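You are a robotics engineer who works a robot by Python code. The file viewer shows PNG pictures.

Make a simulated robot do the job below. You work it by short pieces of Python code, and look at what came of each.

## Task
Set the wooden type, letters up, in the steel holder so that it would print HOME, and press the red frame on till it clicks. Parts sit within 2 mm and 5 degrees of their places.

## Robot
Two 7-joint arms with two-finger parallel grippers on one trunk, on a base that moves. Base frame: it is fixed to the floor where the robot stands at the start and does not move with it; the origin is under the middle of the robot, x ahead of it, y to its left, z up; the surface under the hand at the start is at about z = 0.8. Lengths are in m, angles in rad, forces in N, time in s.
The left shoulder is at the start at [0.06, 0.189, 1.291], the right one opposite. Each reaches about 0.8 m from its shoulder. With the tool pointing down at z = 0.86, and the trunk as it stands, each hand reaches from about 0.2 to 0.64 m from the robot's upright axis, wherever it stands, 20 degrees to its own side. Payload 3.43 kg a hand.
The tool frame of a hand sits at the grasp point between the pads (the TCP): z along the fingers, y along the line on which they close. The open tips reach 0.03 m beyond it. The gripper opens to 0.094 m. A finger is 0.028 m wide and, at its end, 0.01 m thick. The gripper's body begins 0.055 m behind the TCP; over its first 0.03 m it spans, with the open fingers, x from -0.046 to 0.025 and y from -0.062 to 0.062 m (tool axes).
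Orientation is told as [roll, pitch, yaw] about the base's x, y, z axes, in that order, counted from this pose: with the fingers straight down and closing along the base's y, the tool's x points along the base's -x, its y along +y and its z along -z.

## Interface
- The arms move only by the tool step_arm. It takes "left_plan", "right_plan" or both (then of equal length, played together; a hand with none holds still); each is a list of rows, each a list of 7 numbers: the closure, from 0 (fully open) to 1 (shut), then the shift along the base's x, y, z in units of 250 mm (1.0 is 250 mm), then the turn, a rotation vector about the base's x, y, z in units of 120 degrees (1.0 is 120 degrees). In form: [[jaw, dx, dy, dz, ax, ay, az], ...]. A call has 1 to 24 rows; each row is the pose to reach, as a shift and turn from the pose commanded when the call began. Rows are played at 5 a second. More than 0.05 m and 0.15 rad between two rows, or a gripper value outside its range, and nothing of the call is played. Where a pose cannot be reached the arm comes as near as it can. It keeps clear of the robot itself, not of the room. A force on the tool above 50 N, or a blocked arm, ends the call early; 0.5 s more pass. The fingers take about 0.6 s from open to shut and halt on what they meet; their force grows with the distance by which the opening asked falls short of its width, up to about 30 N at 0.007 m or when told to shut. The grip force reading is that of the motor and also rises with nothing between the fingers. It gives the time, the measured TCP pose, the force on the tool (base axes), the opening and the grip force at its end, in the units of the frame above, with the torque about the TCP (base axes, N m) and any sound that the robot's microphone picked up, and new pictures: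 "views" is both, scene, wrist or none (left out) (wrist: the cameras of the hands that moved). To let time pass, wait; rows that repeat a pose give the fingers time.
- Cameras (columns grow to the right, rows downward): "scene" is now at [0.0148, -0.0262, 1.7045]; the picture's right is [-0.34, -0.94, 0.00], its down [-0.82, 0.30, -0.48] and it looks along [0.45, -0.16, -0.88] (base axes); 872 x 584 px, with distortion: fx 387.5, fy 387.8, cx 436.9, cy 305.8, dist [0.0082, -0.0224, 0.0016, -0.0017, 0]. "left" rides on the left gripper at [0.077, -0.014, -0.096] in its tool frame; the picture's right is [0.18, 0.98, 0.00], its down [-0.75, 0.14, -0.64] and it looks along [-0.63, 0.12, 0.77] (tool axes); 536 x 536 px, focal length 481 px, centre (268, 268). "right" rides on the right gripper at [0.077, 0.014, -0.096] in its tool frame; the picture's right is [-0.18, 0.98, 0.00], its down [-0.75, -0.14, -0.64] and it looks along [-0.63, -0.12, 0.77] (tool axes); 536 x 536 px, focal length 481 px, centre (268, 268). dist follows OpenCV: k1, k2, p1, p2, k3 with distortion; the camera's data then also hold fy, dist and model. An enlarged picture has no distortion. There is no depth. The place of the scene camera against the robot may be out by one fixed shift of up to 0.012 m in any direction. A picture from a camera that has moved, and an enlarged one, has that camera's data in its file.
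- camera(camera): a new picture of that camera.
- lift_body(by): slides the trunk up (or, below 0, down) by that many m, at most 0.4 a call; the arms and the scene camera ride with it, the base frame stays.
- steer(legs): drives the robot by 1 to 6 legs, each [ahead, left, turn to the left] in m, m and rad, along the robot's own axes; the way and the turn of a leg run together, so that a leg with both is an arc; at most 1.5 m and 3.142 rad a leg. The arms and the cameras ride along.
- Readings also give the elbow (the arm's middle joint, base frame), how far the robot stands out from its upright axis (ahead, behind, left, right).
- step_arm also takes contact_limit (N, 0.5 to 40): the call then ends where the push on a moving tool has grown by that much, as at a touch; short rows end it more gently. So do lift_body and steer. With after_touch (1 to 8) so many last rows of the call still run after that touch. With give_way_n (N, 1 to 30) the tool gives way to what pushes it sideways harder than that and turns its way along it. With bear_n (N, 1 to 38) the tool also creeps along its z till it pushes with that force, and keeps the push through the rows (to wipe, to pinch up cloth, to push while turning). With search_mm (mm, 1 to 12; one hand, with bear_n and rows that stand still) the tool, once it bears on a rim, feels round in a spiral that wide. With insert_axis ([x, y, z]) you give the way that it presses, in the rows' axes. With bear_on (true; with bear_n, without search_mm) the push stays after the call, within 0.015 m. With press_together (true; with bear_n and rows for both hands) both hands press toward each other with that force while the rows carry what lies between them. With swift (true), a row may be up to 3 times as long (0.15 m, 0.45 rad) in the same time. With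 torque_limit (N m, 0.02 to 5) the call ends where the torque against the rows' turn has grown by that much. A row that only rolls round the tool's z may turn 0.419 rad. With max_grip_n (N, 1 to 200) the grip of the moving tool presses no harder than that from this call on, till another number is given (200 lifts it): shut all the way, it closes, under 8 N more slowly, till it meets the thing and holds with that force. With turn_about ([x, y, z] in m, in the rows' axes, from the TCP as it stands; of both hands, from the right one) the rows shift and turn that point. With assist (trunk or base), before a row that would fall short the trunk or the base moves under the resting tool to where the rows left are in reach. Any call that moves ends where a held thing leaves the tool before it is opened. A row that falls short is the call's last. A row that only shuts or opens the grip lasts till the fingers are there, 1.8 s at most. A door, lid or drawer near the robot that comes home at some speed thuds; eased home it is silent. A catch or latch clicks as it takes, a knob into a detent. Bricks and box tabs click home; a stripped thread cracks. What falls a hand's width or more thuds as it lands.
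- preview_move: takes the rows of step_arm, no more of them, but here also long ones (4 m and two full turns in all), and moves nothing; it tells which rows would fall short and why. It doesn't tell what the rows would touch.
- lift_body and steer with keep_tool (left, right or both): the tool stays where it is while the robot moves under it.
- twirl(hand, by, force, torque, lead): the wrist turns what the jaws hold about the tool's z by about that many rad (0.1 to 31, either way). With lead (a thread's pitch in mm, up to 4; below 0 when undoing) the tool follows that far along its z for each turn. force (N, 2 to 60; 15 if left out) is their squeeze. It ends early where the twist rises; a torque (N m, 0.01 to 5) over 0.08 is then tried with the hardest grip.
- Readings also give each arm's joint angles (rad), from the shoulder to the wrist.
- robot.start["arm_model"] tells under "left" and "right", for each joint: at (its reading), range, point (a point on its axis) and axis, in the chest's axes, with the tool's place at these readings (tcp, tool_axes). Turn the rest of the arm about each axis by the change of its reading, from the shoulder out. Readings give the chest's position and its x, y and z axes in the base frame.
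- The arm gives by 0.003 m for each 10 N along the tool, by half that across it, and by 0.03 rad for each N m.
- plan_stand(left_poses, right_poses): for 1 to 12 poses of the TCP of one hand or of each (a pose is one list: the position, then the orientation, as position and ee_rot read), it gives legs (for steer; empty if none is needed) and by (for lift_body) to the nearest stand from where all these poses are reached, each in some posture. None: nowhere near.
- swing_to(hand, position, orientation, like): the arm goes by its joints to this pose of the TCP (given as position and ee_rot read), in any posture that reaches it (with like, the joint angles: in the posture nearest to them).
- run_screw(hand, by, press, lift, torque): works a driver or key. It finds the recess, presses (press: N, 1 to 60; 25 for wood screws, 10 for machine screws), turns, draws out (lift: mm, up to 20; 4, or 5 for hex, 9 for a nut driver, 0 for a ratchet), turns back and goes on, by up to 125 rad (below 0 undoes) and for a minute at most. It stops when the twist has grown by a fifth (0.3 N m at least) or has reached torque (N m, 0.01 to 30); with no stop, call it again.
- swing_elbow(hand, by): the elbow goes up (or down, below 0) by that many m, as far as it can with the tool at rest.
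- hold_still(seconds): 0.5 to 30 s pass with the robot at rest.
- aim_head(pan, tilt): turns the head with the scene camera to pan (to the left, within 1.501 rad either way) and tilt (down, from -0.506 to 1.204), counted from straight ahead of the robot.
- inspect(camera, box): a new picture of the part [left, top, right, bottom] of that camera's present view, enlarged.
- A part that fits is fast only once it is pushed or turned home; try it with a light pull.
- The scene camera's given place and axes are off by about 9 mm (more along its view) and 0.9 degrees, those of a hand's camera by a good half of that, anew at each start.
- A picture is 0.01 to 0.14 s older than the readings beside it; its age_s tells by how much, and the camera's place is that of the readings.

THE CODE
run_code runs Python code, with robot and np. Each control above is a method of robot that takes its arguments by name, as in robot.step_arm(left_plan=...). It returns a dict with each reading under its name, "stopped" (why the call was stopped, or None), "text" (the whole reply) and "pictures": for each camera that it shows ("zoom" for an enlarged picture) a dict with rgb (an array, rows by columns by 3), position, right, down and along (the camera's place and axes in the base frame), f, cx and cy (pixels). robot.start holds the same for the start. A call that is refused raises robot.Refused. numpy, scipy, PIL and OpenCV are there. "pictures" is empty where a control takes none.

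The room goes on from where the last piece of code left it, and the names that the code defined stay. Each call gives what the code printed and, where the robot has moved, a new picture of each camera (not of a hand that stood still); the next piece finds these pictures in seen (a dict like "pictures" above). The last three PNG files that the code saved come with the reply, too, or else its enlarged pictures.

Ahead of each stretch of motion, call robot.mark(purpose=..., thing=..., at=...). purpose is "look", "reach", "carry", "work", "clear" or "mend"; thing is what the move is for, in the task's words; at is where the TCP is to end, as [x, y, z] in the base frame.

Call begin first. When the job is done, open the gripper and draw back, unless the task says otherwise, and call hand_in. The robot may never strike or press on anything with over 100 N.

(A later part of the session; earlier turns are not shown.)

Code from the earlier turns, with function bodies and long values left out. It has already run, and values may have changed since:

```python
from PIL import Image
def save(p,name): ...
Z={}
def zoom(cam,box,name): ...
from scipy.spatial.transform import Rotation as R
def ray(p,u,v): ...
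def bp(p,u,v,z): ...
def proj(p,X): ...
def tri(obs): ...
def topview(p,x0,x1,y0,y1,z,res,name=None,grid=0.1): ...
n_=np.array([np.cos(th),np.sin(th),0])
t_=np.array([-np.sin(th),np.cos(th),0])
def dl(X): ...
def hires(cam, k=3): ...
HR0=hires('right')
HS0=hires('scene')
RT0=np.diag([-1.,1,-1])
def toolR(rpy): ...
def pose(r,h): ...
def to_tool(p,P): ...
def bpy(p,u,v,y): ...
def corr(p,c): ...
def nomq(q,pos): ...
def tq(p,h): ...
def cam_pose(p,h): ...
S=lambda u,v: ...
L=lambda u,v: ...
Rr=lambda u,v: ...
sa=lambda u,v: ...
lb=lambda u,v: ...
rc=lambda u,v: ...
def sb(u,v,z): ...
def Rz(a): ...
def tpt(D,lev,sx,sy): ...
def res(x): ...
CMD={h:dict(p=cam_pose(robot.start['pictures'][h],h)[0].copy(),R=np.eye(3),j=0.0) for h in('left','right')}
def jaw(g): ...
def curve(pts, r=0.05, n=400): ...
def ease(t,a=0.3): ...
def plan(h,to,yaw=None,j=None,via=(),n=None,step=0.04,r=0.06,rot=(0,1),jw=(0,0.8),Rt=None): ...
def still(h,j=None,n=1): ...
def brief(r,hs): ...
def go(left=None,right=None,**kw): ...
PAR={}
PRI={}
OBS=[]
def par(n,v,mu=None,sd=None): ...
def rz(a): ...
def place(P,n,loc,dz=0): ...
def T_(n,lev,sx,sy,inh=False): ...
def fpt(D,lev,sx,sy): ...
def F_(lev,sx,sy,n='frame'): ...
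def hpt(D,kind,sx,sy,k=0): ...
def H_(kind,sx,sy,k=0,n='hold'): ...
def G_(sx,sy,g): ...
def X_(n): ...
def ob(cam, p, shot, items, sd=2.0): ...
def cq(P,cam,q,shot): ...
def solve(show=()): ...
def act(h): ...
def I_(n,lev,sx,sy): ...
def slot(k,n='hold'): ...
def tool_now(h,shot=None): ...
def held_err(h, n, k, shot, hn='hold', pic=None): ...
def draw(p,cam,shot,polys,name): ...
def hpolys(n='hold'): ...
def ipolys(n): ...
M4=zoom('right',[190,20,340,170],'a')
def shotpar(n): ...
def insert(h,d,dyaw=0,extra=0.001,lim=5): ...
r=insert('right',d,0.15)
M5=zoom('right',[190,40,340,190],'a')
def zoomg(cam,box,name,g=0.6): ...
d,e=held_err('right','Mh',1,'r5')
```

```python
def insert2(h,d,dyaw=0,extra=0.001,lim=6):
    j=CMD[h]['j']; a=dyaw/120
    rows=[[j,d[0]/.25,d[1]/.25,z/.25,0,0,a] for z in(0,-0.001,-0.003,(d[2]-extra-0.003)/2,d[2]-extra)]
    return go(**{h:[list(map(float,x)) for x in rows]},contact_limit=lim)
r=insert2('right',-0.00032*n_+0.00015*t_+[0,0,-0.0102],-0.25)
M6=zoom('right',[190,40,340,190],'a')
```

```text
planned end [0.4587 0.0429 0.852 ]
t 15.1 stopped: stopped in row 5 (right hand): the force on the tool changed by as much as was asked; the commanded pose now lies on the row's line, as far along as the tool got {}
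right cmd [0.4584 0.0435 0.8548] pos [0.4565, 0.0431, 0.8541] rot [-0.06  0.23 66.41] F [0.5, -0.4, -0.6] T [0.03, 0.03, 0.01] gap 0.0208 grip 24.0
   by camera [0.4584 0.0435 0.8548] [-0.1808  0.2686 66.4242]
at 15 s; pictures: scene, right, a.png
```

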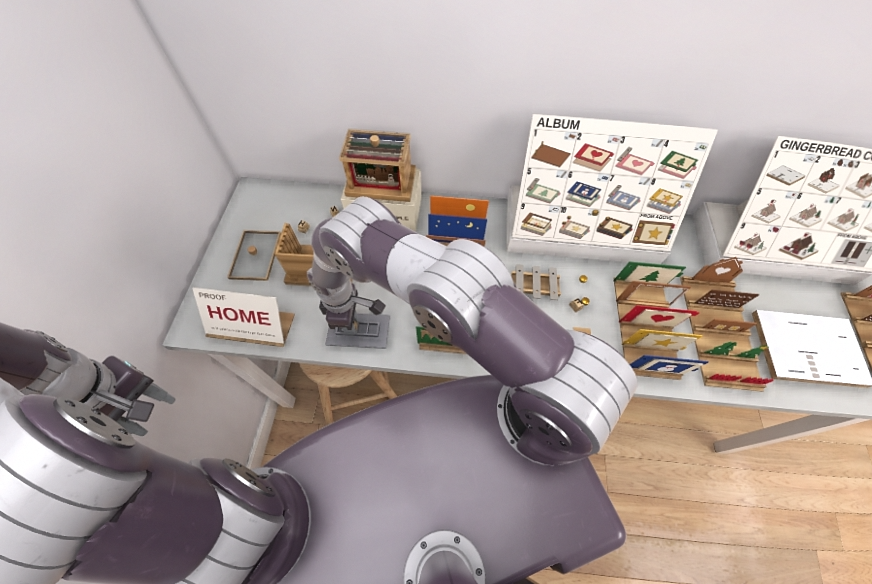

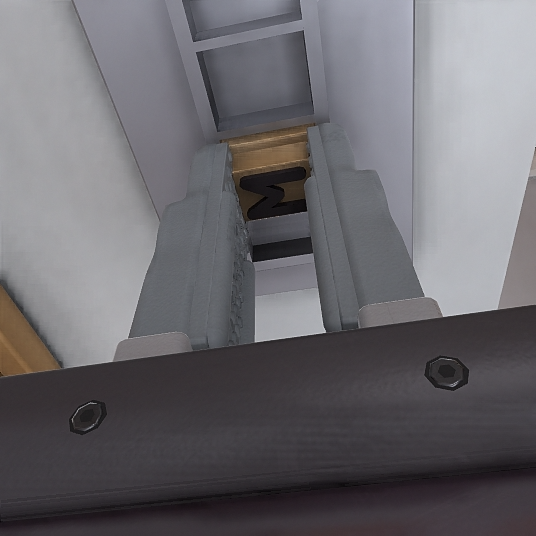

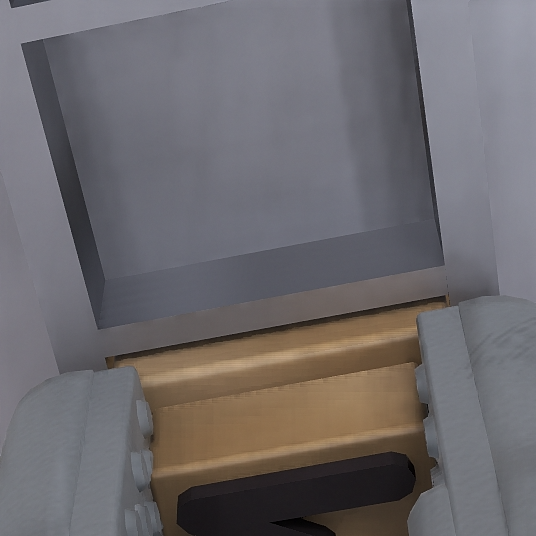

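```python
shotpar('r6')
ob('right',M6,'r6',[(H_('poc',1,-1,2),21,44),(H_('poc',-1,1,2),444.5,265),(H_('poc',1,1,2),98,329),(H_('flo',1,1,2),106,279),(H_('poc',1,-1,1),106,357.5),(H_('poc',-1,-1,1),448,295),(H_('poc',1,1,3),11,8)],1.2)
solve(['hold','hD','zt','E'])
d,e=held_err('right','Mh',1,'r6')
c=CMD['right']['p'];Ep=PAR['E']
def release_then(h,gap,*a,**k):
    j=jaw(gap); old=CMD[h]['j']; CMD[h]['j']=j
    rows=still(h,j)+plan(h,*a,**k); CMD[h]['j']=old; return rows
rows=release_then('right',0.04,[Ep[0],Ep[1],0.882],90+np.degrees(Ep[2]),jaw(0.044),via=[[c[0],c[1],0.915],[Ep[0],Ep[1],0.915]],r=0.04,rot=(0.15,0.9))
print(len(rows),robot.preview_move(right_plan=rows+[rows[-1][:3]+[rows[-1][3]-0.037/.25]+rows[-1][4:]])['text'])
```

```text
cost 31.681243440414654
hold [ 0.4528  0.0304 -0.4103] +- [0.0006 0.0006 0.0024]
hD [0.0889 0.1492 0.008  0.0362 0.1059 0.0101 0.0286 0.0225 0.025 ] +- [0.0005 0.0006 0.0013 0.0003 0.0004 0.0002 0.0001 0.0001 0.0001]
zt [0.8006] +- [0.0017]
E [ 0.5946 -0.1174  0.1163] +- [0.0013 0.0007 0.0081]
foot [0.4576 0.0419 0.8095] to go [ 0.0002  0.0001 -0.001 ] turn error deg [-0.9946  0.0512 -0.0554]
11 every row is in reach
at 15 s; pictures: scene
```

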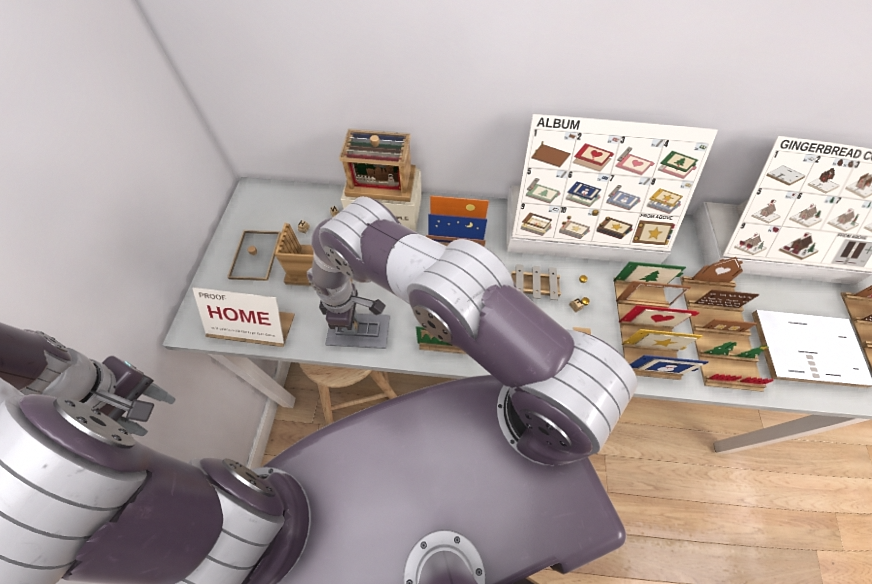

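```python
fl3=lambda v:[float(x) for x in v]
robot.mark(purpose='clear',thing='wooden type M',at=fl3(c))
r=go(right=still('right',jaw(0.04)),views='none')
robot.mark(purpose='reach',thing='wooden type E',at=fl3([Ep[0],Ep[1],0.846]))
rows=plan('right',[Ep[0],Ep[1],0.878],90+np.degrees(Ep[2]),jaw(0.044),via=[[c[0],c[1],0.915],[Ep[0],Ep[1],0.915]],r=0.04,rot=(0.15,0.9))
r=go(right=rows)
E1=zoom('right',[200,50,350,200],'a')
zoom('scene',[315,300,405,360],'b')
zoom('scene',[480,290,660,410],'c')
```

```text
t 15.7 stopped: None {}
right cmd [0.4584 0.0435 0.8548] pos [0.4575, 0.0425, 0.8543] rot [-0.06  0.34 66.41] F [0.7, -0.4, 0.7] T [-0.03, -0.01, 0.01] gap 0.0403 grip 0.1
t 18.4 stopped: None {}
right cmd [ 0.5946 -0.1174  0.878 ] pos [0.5944, -0.1178, 0.8816] rot [ 0.    1.78 97.23] F [0.2, 4.2, 8.3] T [-1.13, 0.18, 0.19] gap 0.043 grip 0.1
   by camera [ 0.5941 -0.1182  0.8805] [ 0.173   1.8514 97.3126]
at 18 s; pictures: scene, right, a.png, b.png, c.png
```

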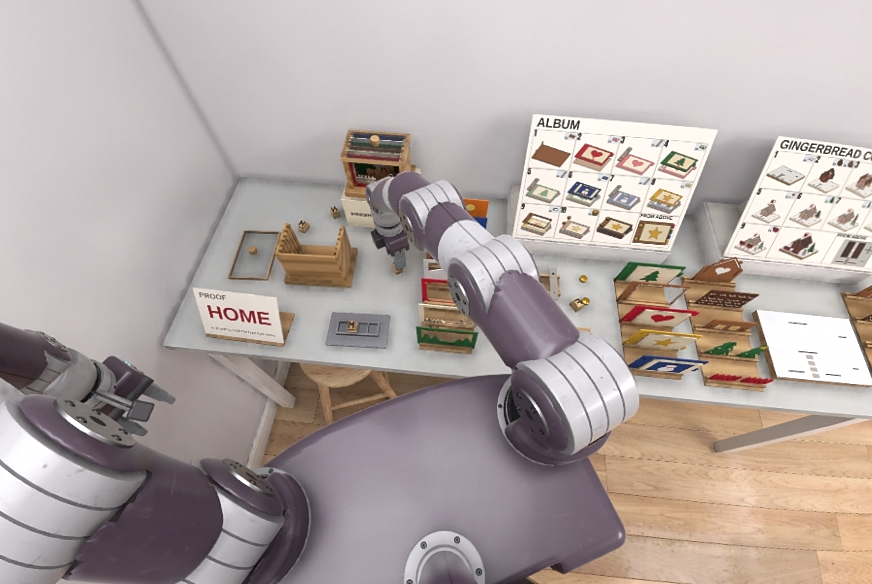

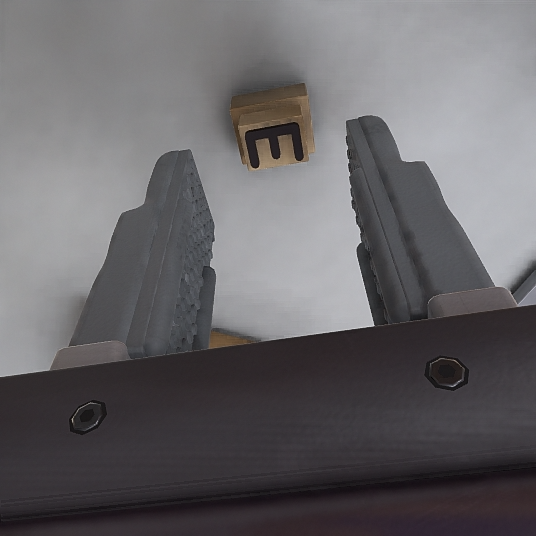

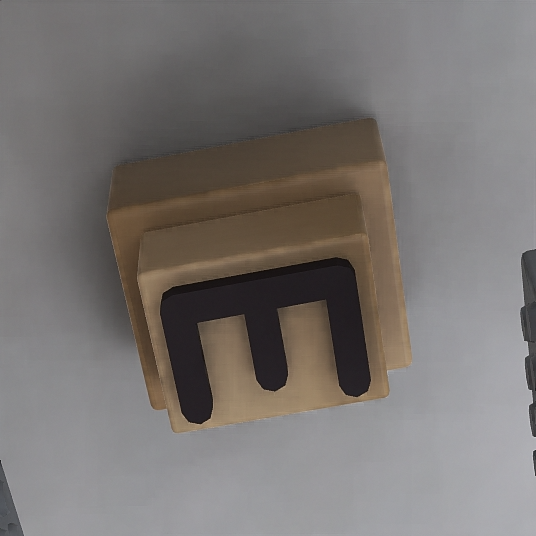

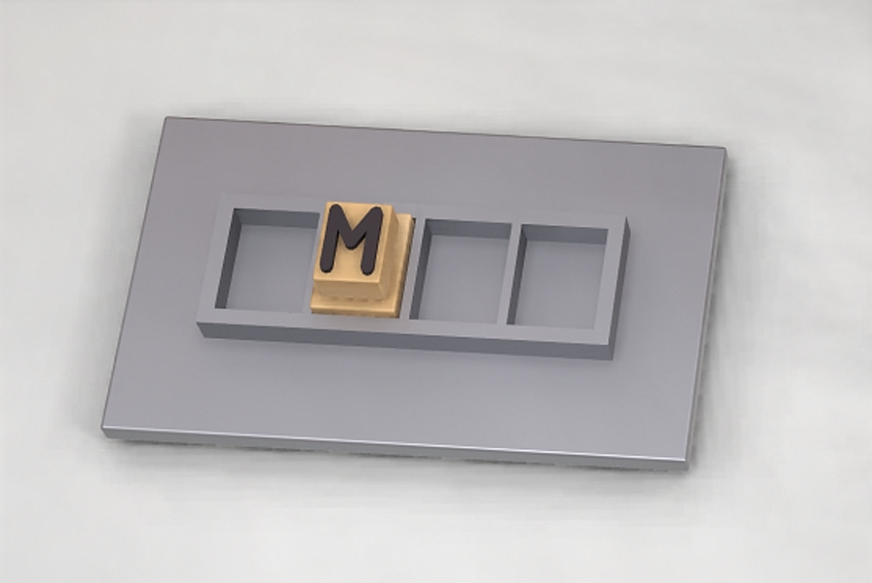

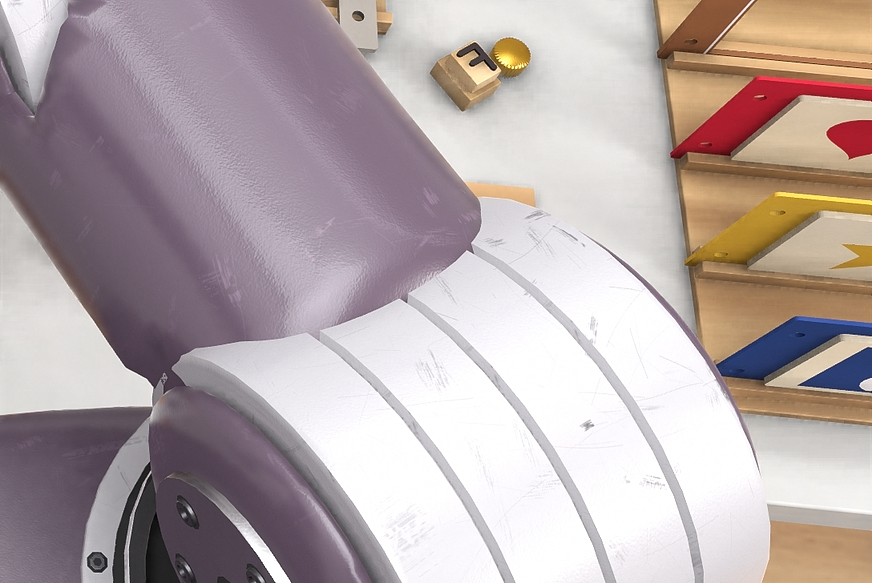

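```python
print(r['text'])
zoom('scene',[360,190,500,300],'a')
Image.fromarray(HS0['rgb'][560:1100,1150:1550]).resize((800,1080)).save('b.png')
cS=corr(HS0,'scene');cR=corr(HR0,'right')
print('g',tri([(cS,797+450,632+350),(cR,983,216)]))
print('c',tri([(cS,804+450,563+350),(cR,914,456)]))
# the panels' left edges lie in one upright plane
def bpl(p,u,v,l):
    o,d=ray(p,u,v); return o+d*(l-o@t_)/(d@t_)
for n,(u,v) in dict(g=(983,216),c=(914,456),r=(844,696),w=(800,862)).items():
    print(n,[dl(bpl(cR,u,v,l)) for l in(0.048,0.052,0.056)])
```

```text
time: 18.4
left_position: [0.2981, 0.3703, 1.0814]
left_ee_rot: [-0.003, 0.004, 0.697]
left_contact_force: [-0.6, 0.1, -0.6]
left_torque: [-0.02, -0.02, 0.01]
left_finger_gap: 0.0481
left_grip_force: 0.2
left_joint angles: [0.653, 0.297, 0.442, 2.084, 0.003, 0.316, 0.042]
left_elbow: [0.1999, 0.2992, 1.5336]
right_position: [0.5944, -0.1178, 0.8816]
right_ee_rot: [0.0, 0.031, 1.697]
right_contact_force: [0.2, 4.2, 8.3]
right_torque: [-1.13, 0.18, 0.19]
right_finger_gap: 0.043
right_grip_force: 0.1
right_joint angles: [-0.14, 1.583, 0.028, 0.707, -0.038, 0.826, -1.532]
right_elbow: [0.3739, -0.1441, 1.2441]
right joints allow a turn about the tool's z of: [4.538, -1.396]
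trunk travel left (down, up): [-0.861, 0.129]
robot x, y, heading: [0.0029, -0.0006, -0.002]
stands out: [0.645, 0.246, 0.424, 0.261]
chest position: [0.0021, 0.0026, 1.2885]
chest axes: [[1.0, 0.0002, -0.0016], [-0.0002, 1.0, -0.0015], [0.0016, 0.0015, 1.0]]
head pan, tilt: [-0.347, 1.068]
g (array([ 0.3648, -0.0969,  0.908 ]), [array([-0.5, -0.5]), array([-1.5, -2. ])])
c (array([ 0.4112, -0.1193,  0.9224]), [array([-0.2, -0.4]), array([-0.3, -1.5])])
g [array([0.3658, 0.048 , 0.9368]), array([0.3715, 0.052 , 0.9168]), array([0.3772, 0.056 , 0.8969])]
c [array([0.4184, 0.048 , 0.9375]), array([0.4277, 0.052 , 0.9175]), array([0.437 , 0.056 , 0.8976])]
r [array([0.4853, 0.048 , 0.9371]), array([0.4991, 0.052 , 0.9172]), array([0.513 , 0.056 , 0.8972])]
w [array([0.5375, 0.048 , 0.9426]), array([0.5549, 0.052 , 0.9231]), array([0.5723, 0.056 , 0.9035])]
at 18 s; pictures: a.png, b.png
```

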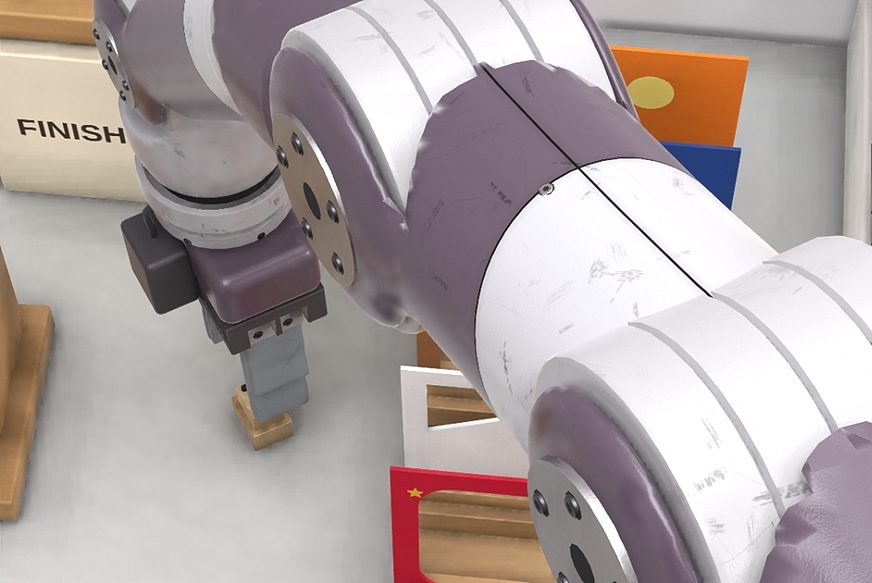

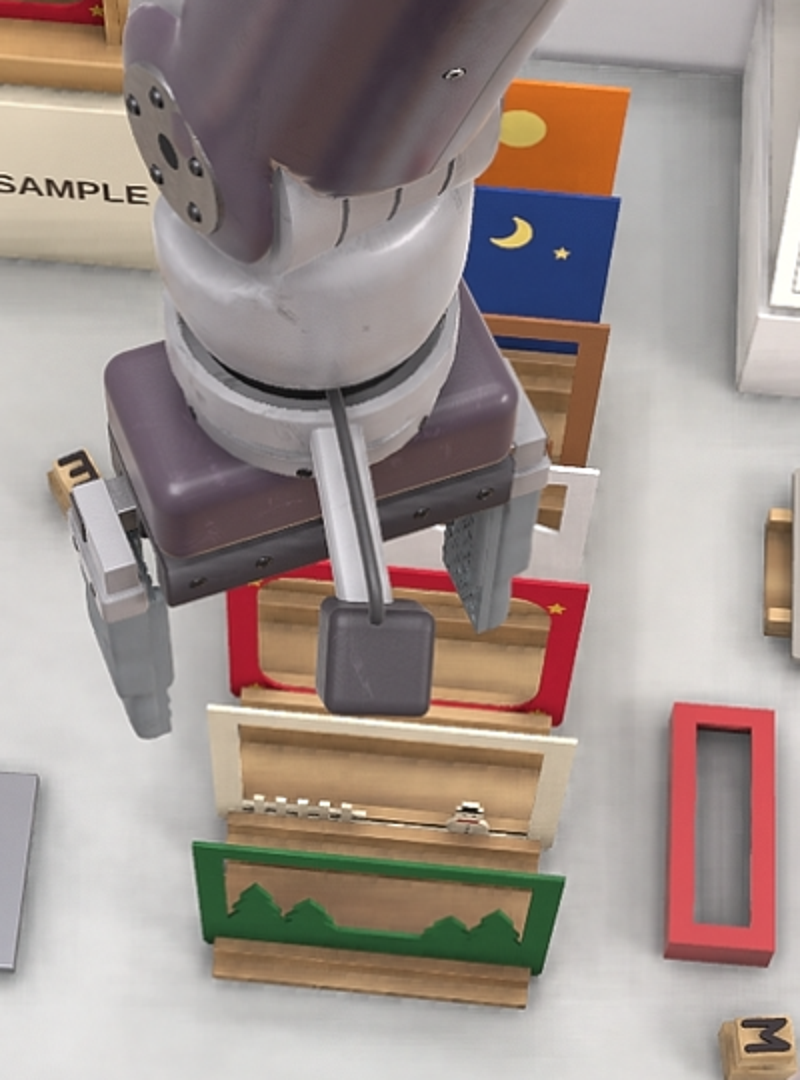

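```python
zG=corr(Z['a'],'scene')
k=583/190; q=dict(cS); q['f']=387.5*k; q['cx']=(436.9-465)*k+436; q['cy']=(305.8-180)*k
for n,a_,b_ in[('g',(283,450),(474,466)),('c',(290,380),(480,397)),('r',(301,302),(487,319)),('w',(305,243),(491,259)),('br',(315,170),(497,185)),('bl',(321,105),(502,120)),('o',(327,49),(506,64))]:
    w=np.linalg.norm(bp(q,*a_,.9)-bp(q,*b_,.9)); z=q['position'][2]-(q['position'][2]-.9)*.14/w
    print(n,dl(bp(q,*a_,z)),dl(bp(q,*b_,z)))
P=act('right')
def boxp(x0,x1,y0,y1,z): return [P[0]+P[1]@np.array(v) for v in[(x0,y0,z),(x1,y0,z),(x1,y1,z),(x0,y1,z)]]
par('s1',np.zeros(6),sd=[.0009]*3+[.0015]*3)
draw(Z['a'],'scene','s1',[('w',boxp(-.046,.025,-.062,.062,-.055),(0,255,0)),('w',boxp(-.025,.025,-.05,.05,-.075),(255,255,0)),('w',boxp(-.046,-.025,-.025,.025,-.075),(255,0,0)),('w',boxp(-.046,-.025,-.025,.025,-.115),(255,0,0))],'c.png')
```

```text
g [0.3729 0.0539 0.9124] [ 0.3671 -0.086   0.9124]
c [0.4204 0.0514 0.9327] [ 0.4134 -0.0885  0.9327]
r [0.4814 0.0469 0.9438] [ 0.4736 -0.0929  0.9438]
w [0.5208 0.0459 0.9645] [ 0.5136 -0.0939  0.9645]
br [0.5821 0.0419 0.9746] [ 0.5751 -0.0979  0.9746]
bl [0.6298 0.0398 0.9942] [ 0.6224 -0.1     0.9942]
o [0.6756 0.0376 1.0069] [ 0.6676 -0.1022  1.0069]
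at 18 s; pictures: c.png
```

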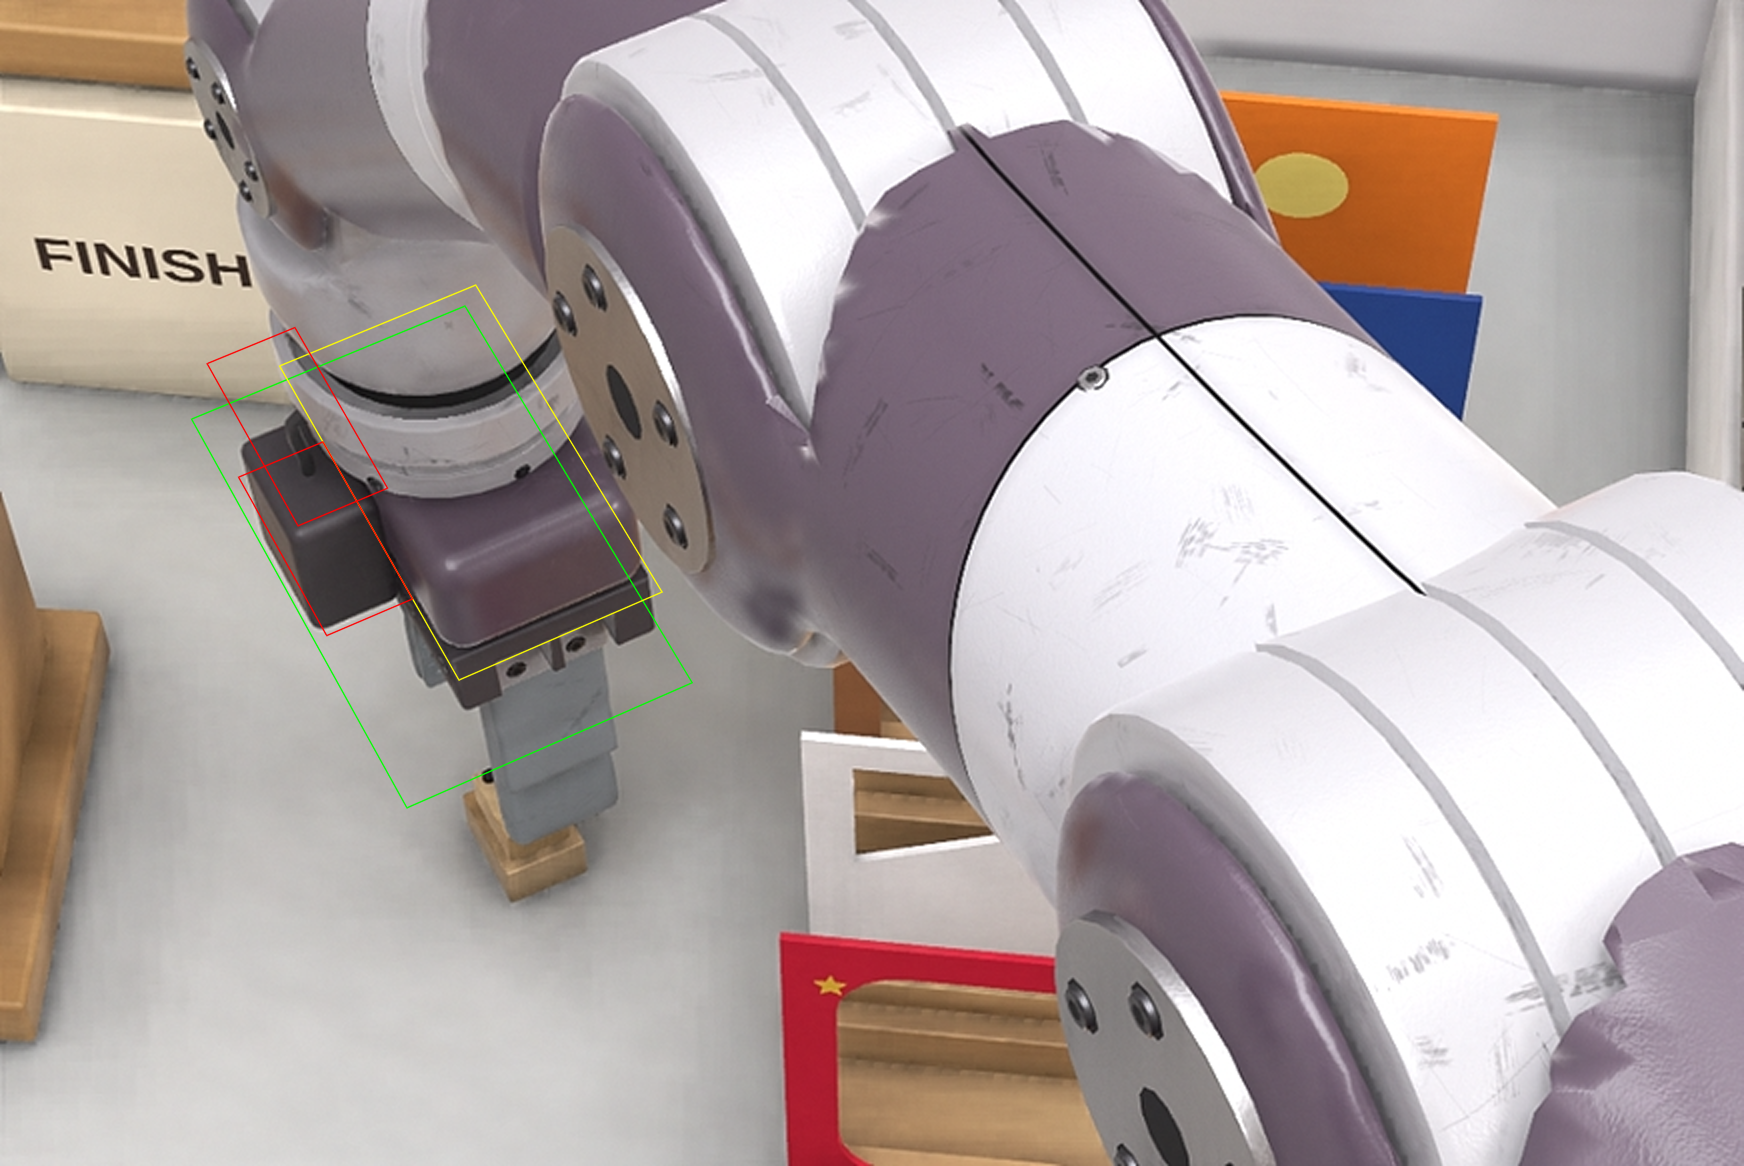

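```python
shotpar('r7')
ob('right',E1,'r7',[(T_('E',*o[:3]),*o[3:]) for o in [(3,1,-1,136,274),(3,-1,-1,368,231),(3,-1,1,390,396),(3,1,1,173,433),(2,1,-1,141,232),(2,-1,-1,359,191),(1,1,-1,105,211),(1,-1,-1,387,160),(1,-1,1,413,364),(1,1,1,151,409),(0,1,-1,113,166),(0,-1,-1,376,117)]],2.5)
solve(['E'])
robot.mark(purpose='mend',thing='wooden type E',at=fl3([PAR['E'][0],PAR['E'][1],0.92]))
j=CMD['right']['j']
rows=[[j,*fl3(np.array(v)/.25),0,0,a/120] for v,a in[([0,0.002,0.012],0),([0,0.003,0.03],0),([0,0.003,0.042],-5)]]
for i in range(1,12): rows.append(rows[2][:6]+[(-5-175*ease(i/11,0.2))/120])
pv=robot.preview_move(right_plan=rows)['text'];print(pv)
r=go(right=rows)
zoom('scene',[370,180,560,370],'a')
E2=zoom('right',[200,0,350,150],'b')
```

```text
cost 33.90900980894773
E [ 0.5942 -0.1178  0.119 ] +- [0.0008 0.0007 0.005 ]
every row is in reach
t 21.5 stopped: None {}
right cmd [ 0.5946 -0.1144  0.92  ] pos [0.5935, -0.1156, 0.9191] rot [  0.06   0.17 -83.65] F [-0.1, 0.0, -0.4] T [0.04, 0.01, 0.0] gap 0.043 grip 0.0
   by camera [ 0.5948 -0.1159  0.9195] [ -0.0012   0.337  -83.7127]
at 22 s; pictures: scene, right, a.png, b.png
```

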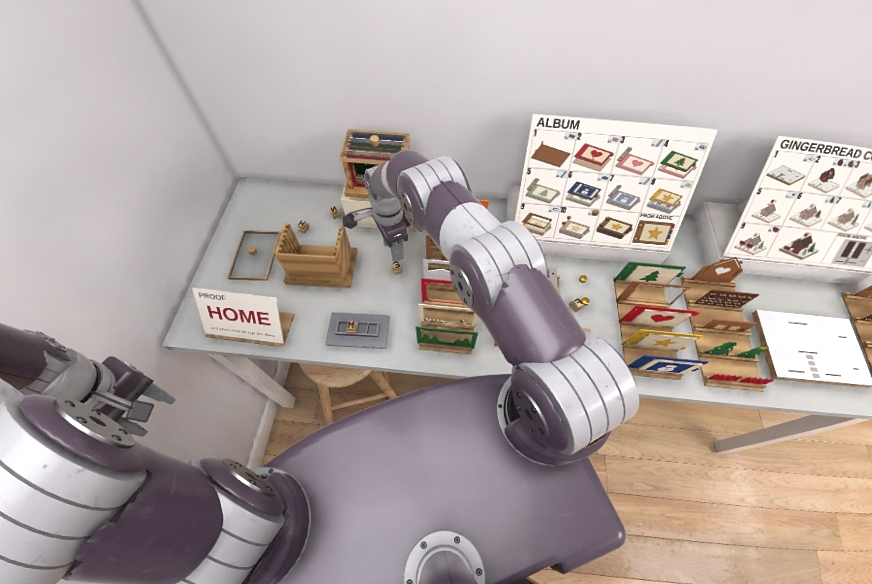

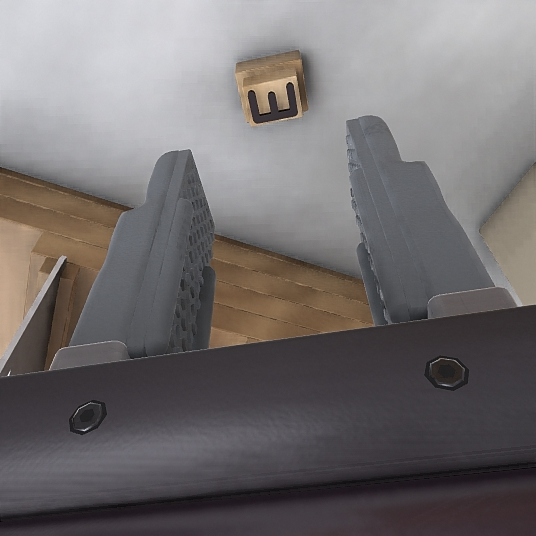

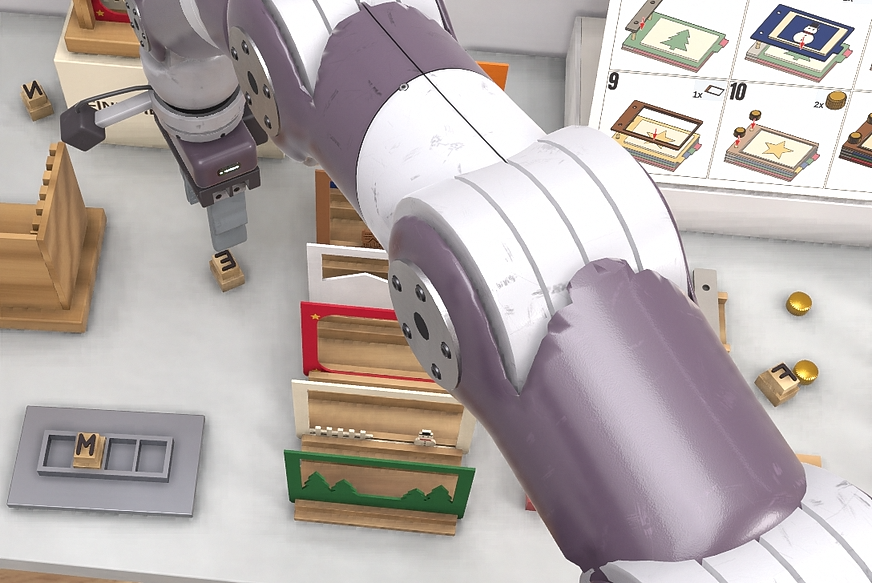

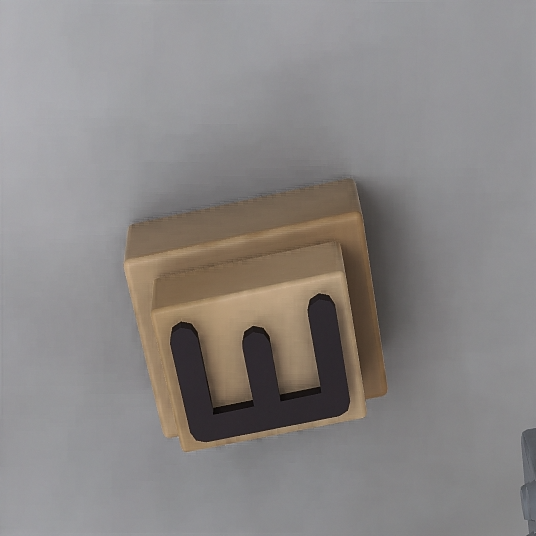

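```python
shotpar('r8')
ob('right',E2,'r8',[(T_('E',*o[:3]),*o[3:]) for o in [(3,-1,1,151,311),(3,1,1,345,270),(3,1,-1,366,417),(3,-1,-1,183,452),(2,-1,1,155,279),(2,1,1,339,240),(1,-1,1,123,261),(1,1,1,361,211),(1,1,-1,387,394),(1,-1,-1,165,438),(0,-1,1,129,225),(0,1,1,354,177)]],2)
solve(['E','right','zt','r8'])
def tool_of(h,shot):
    q=[o[1] for o in OBS if o[2]==shot][-1]
    cw=cq(PAR,h,q,shot); ct=corr(tq(q,h),PAR[h])
    Mw=np.stack([cw[a] for a in('right','down','along')],1); Mt=np.stack([ct[a] for a in('right','down','along')],1)
    Rm=Mw@Mt.T; return cw['position']-Rm@ct['position'],np.degrees(R.from_matrix(Rm@RT0.T).as_euler('xyz'))
p,e=tool_of('right','r8'); print(p,e)
dd=np.array([*PAR['E'][:2],PAR['zt'][0]+0.045])-p; dy=np.degrees(PAR['E'][2])-90-e[2]; print(dd,dy)
robot.mark(purpose='reach',thing='wooden type E',at=fl3(p+dd))
rows=plan('right',CMD['right']['p']+dd,j=jaw(0.036),n=6,Rt=Rz(np.radians(dy))@CMD['right']['R'])
r=go(right=rows,contact_limit=6)
if not r['stopped']: r=go(right=still('right',1.0))
E3=zoom('right',[200,95,350,245],'a')
```

```text
cost 35.815435997802005
E [ 0.5948 -0.1176  0.1192] +- [0.0007 0.0005 0.0039]
right [-0.0039  0.0058  0.003   0.0003  0.0102  0.0087] +- [0.0004 0.0008 0.0011 0.0028 0.0024 0.002 ]
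zt [0.8002] +- [0.0014]
r8 [-0.0005  0.0002  0.0001 -0.0001 -0.0003 -0.0001] +- [0.0007 0.0007 0.0008 0.0015 0.0015 0.0015]
[ 0.5942 -0.1161  0.9197] [ -0.0184   0.3332 -83.7159]
[ 0.0005 -0.0014 -0.0744] 0.5431847898005913
t 24.9 stopped: None {}
right cmd [ 0.5952 -0.1159  0.8456] pos [0.5936, -0.1173, 0.8438] rot [ -0.11  -0.11 -83.08] F [0.2, -0.3, -1.0] T [0.02, -0.03, 0.0] gap 0.036 grip 0.0
   by camera [ 0.5935 -0.1167  0.8453] [ -0.1874   0.1292 -83.1227]
t 25.7 stopped: None {}
right cmd [ 0.5952 -0.1159  0.8456] pos [0.5937, -0.1176, 0.8437] rot [ -0.23   0.23 -82.85] F [0.3, -0.5, 0.8] T [-0.01, -0.01, -0.01] gap 0.0209 grip 23.3
   by camera [ 0.5949 -0.1185  0.8439] [ -0.1227   0.3756 -82.7335]
at 26 s; pictures: scene, right, a.png
```

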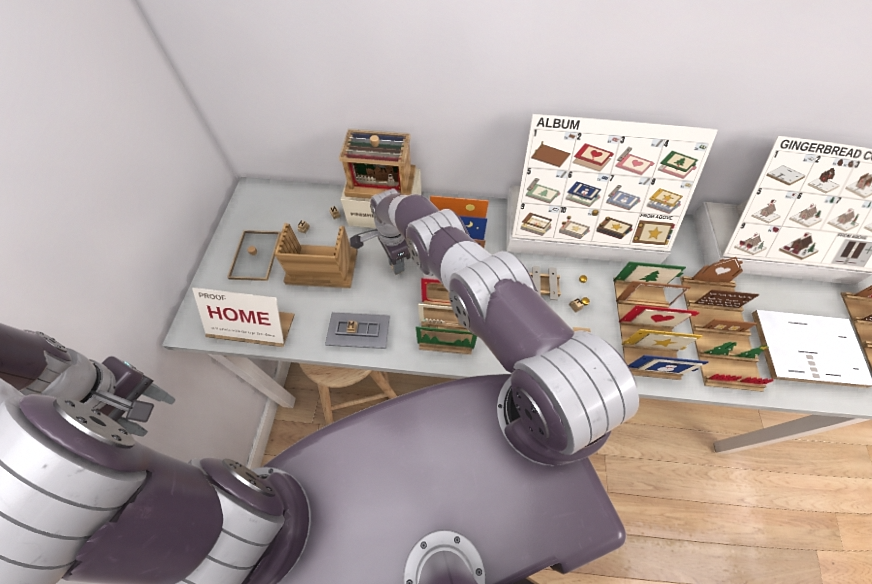

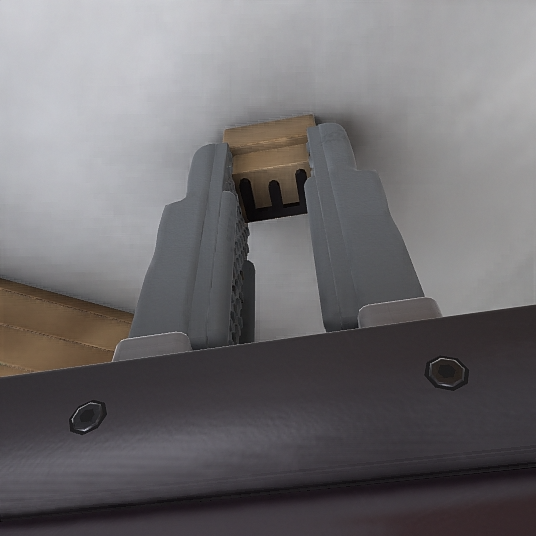

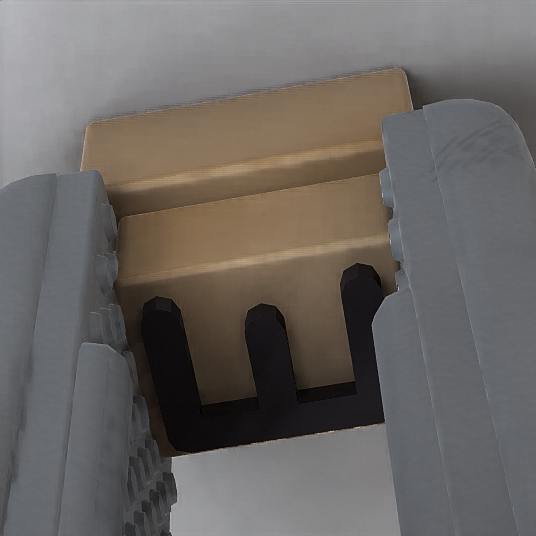

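```python
par('Eh',[0,0,.045,0,0,0],sd=[.003,.0004,.003,.01,.02,.01])
ob('right',E3,None,[(I_('Eh',0,1,-1),86,123),(I_('Eh',0,-1,-1),404,66),(I_('Eh',2,1,-1),120,217),(I_('Eh',3,1,-1),117,285),(I_('Eh',3,1,1),162,458)],2.5)
solve(['Eh'])
T=slot(0);print(T)
robot.mark(purpose='carry',thing='wooden type E',at=fl3([T[0],T[1],0.853]))
c=CMD['right']['p']
tg=np.array([T[0]+0.001,T[1]+0.001,0.8685])-toolR([0,0,np.radians(-113.5)])@np.r_[PAR['Eh'][:2],0]
rows=plan('right',tg,-113.5,via=[[c[0],c[1],0.915],[tg[0],tg[1],0.915]],r=0.035,rot=(0.12,0.85),n=12)
pv=robot.preview_move(right_plan=rows)['text'];print(pv)
if 'every row' in pv:
    r=go(right=rows)
    E4=zoom('right',[190,40,340,190],'a')
    zoom('scene',[370,180,560,370],'b')
```

```text
cost 36.43277191416087
Eh [0.0006 0.0001 0.045  0.0023 0.0084 0.0027] +- [0.0006 0.0002 0.0014 0.0075 0.0124 0.0073]
[0.4678 0.0649 0.8083]
every row is in reach
t 28.5 stopped: None {}
right cmd [0.4685 0.0654 0.8685] pos [0.4689, 0.0626, 0.8696] rot [   0.06   -0.11 -113.45] F [-0.2, 0.0, 0.1] T [-0.04, -0.01, 0.0] gap 0.0209 grip 23.0
   by camera [0.4686 0.0649 0.8693] [  -0.0358    0.0781 -113.4591]
at 29 s; pictures: scene, right, a.png, b.png
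```

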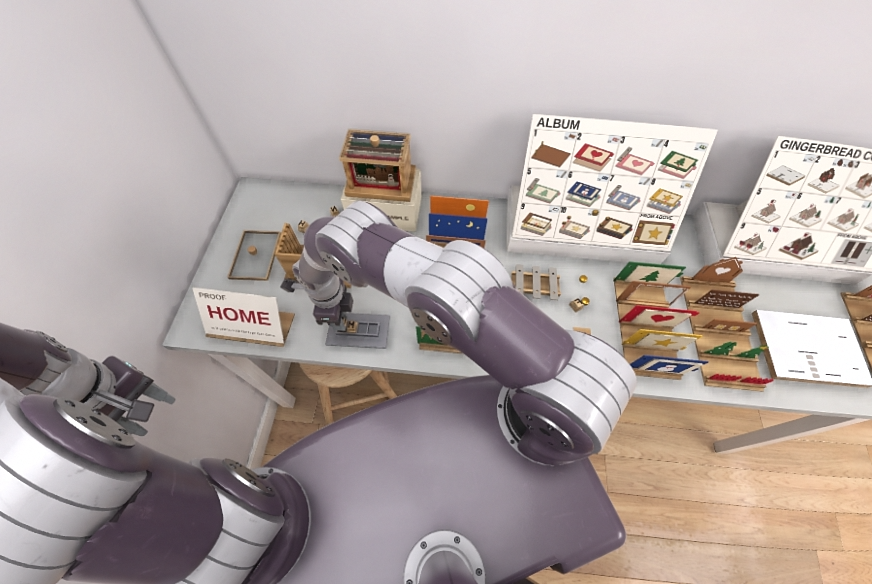

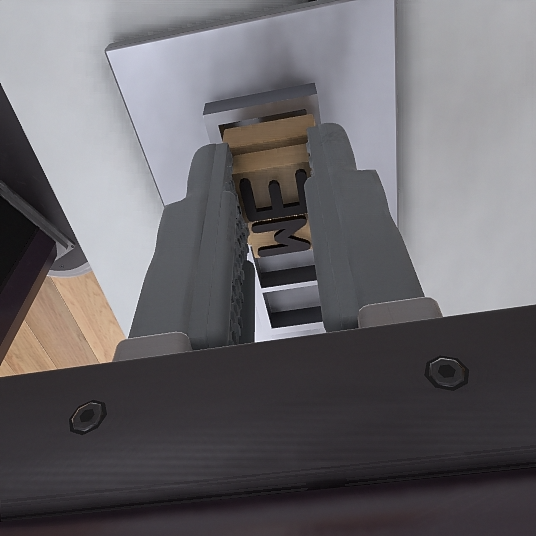

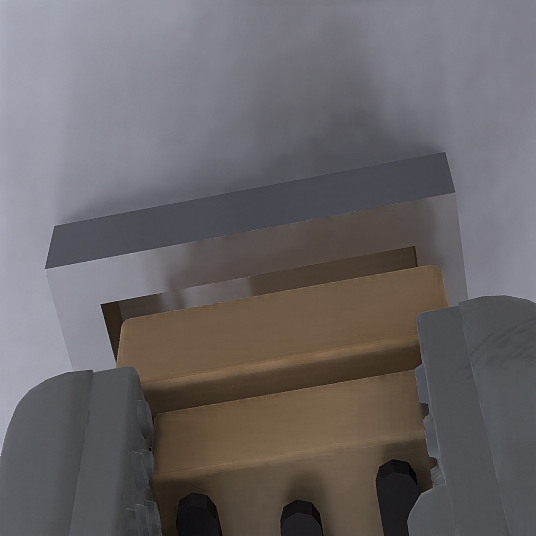

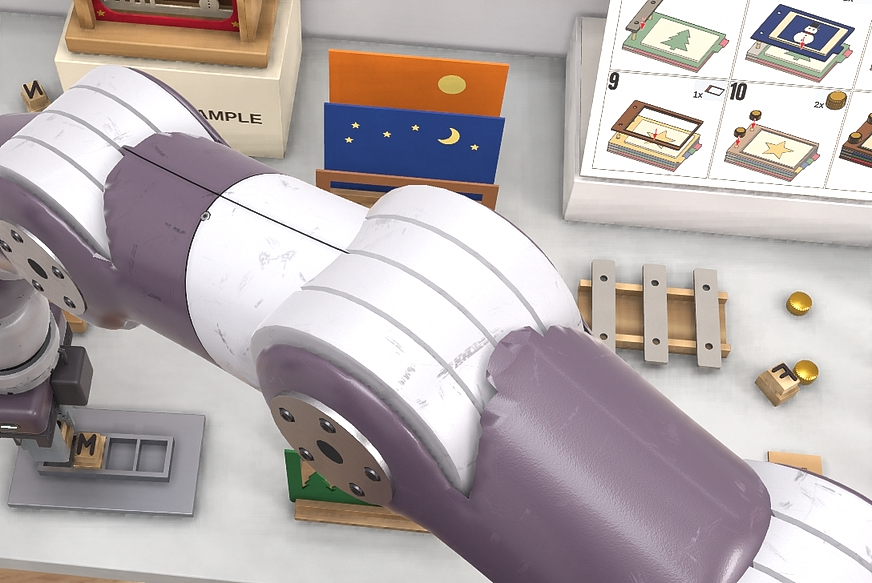

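```python
E4b=zoomg('right',[215,195,365,345],'a')
E4c=zoomg('right',[0,0,400,400],'b',0.45)
```

```text
at 29 s; pictures: a.png, b.png
```

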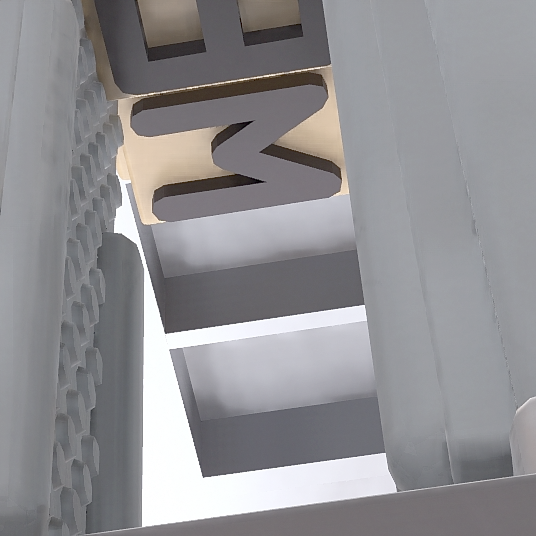

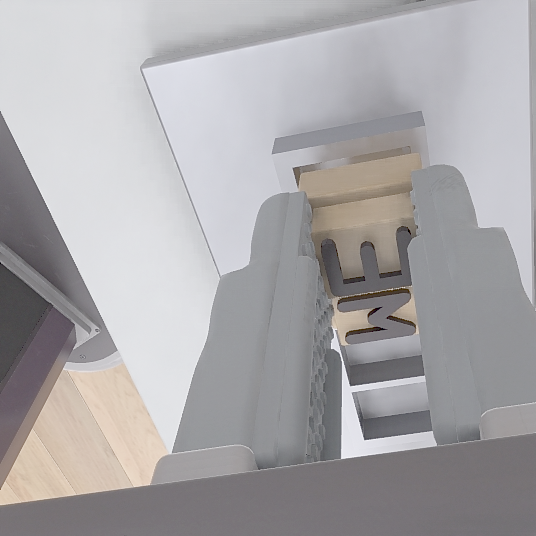

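```python
shotpar('r9')
ob('right',E4b,'r9',[(H_('poc',-1,-1,2),165,334),(H_('poc',-1,1,3),169,349.5),(H_('poc',-1,-1,3),203,478),(H_('flo',-1,-1,3),199,421)],1.2)
ob('right',E4c,'r9',[(H_('plate',-1,1),141,67)],1.2)
ob('right',E4,'r9',[(H_('rim',-1,1),45,269),(H_('rim',1,1),455.5,192),(H_('rim0',-1,1),54,225.5),(H_('rim0',1,1),445,152),(H_('poc',-1,1,0),100,304),(H_('poc',1,1,0),415,245.5)],1.2)
ob('right',E4,None,[(I_('Eh',0,1,-1),122.5,320),(I_('Eh',0,-1,-1),440,263)],2)
solve(['Eh','hold','hD','r9','right'])
d,e=held_err('right','Eh',0,'r9');print(dl(d),tool_of('right','r9'))
cc=cq(PAR,'right',E4c,'r9')
for z in(.1,.2,.3): print([bp(cc,u,v,z) for u,v in[(121,360),(108,369),(65,369),(100,330),(0,115),(0,243)]])
```

```text
cost 40.08698112138198
Eh [0.0007 0.0002 0.0448 0.002  0.0077 0.0042] +- [0.0005 0.0002 0.0013 0.007  0.0113 0.0064]
hold [ 0.4526  0.0304 -0.4106] +- [0.0004 0.0004 0.0021]
hD [0.0888 0.1493 0.0082 0.0366 0.1057 0.01   0.0286 0.0225 0.025 ] +- [0.0004 0.0005 0.001  0.0002 0.0003 0.0001 0.0001 0.0001 0.0001]
r9 [ 0.001  -0.0001 -0.0001 -0.0002  0.0008 -0.0003] +- [0.0005 0.0006 0.0006 0.0014 0.0016 0.0013]
right [-0.004   0.0056  0.0029 -0.0008  0.011   0.0085] +- [0.0004 0.0007 0.001  0.0024 0.0022 0.0019]
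foot [0.47   0.065  0.8246] to go [-0.0024 -0.0002 -0.016 ] turn error deg [ -0.1331  -0.8069 179.8725]
[-0.0021 -0.0011 -0.016 ] (array([0.4696, 0.0644, 0.8693]), array([  -0.014 ,    0.0618, -113.4133]))
[array([-0.2337, -0.2498,  0.1   ]), array([-0.2681, -0.2513,  0.1   ]), array([-0.3301, -0.2084,  0.1   ]), array([-0.2129, -0.1841,  0.1   ]), array([-0.0455,  0.1349,  0.1   ]), array([-0.209 ,  0.0143,  0.1   ])]
[array([-0.1483, -0.2064,  0.2   ]), array([-0.1788, -0.2077,  0.2   ]), array([-0.2335, -0.1698,  0.2   ]), array([-0.1299, -0.1482,  0.2   ]), array([0.0182, 0.1339, 0.2   ]), array([-0.1264,  0.0272,  0.2   ])]
[array([-0.0629, -0.163 ,  0.3   ]), array([-0.0894, -0.1641,  0.3   ]), array([-0.137 , -0.1312,  0.3   ]), array([-0.0469, -0.1124,  0.3   ]), array([0.0819, 0.133 , 0.3   ]), array([-0.0439,  0.0402,  0.3   ])]
at 29 s; pictures: none, as the robot has not moved
```

```python
def to_mouth(h,d,dyaw,gap=0.0012,depth=None):
    depth=PAR['hD'][5] if depth is None else depth
    rows=plan(h,CMD[h]['p']+[d[0],d[1],d[2]+depth+gap],n=2,Rt=Rz(np.radians(dyaw))@CMD[h]['R'])
    return go(**{h:rows},contact_limit=5)
r=to_mouth('right',d,0.1)
E5=zoomg('right',[190,40,340,190],'a',0.7)
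E5b=zoomg('right',[215,195,365,345],'b',0.8)
```

```text
t 29.3 stopped: None {}
right cmd [0.4661 0.0652 0.8638] pos [0.4642, 0.0643, 0.8633] rot [   0.06   -0.11 -113.45] F [0.1, -0.4, 0.4] T [0.0, 0.01, -0.01] gap 0.0209 grip 23.6
   by camera [0.4649 0.0636 0.8644] [  -0.0324    0.0485 -113.4295]
at 29 s; pictures: scene, right, a.png, b.png
```

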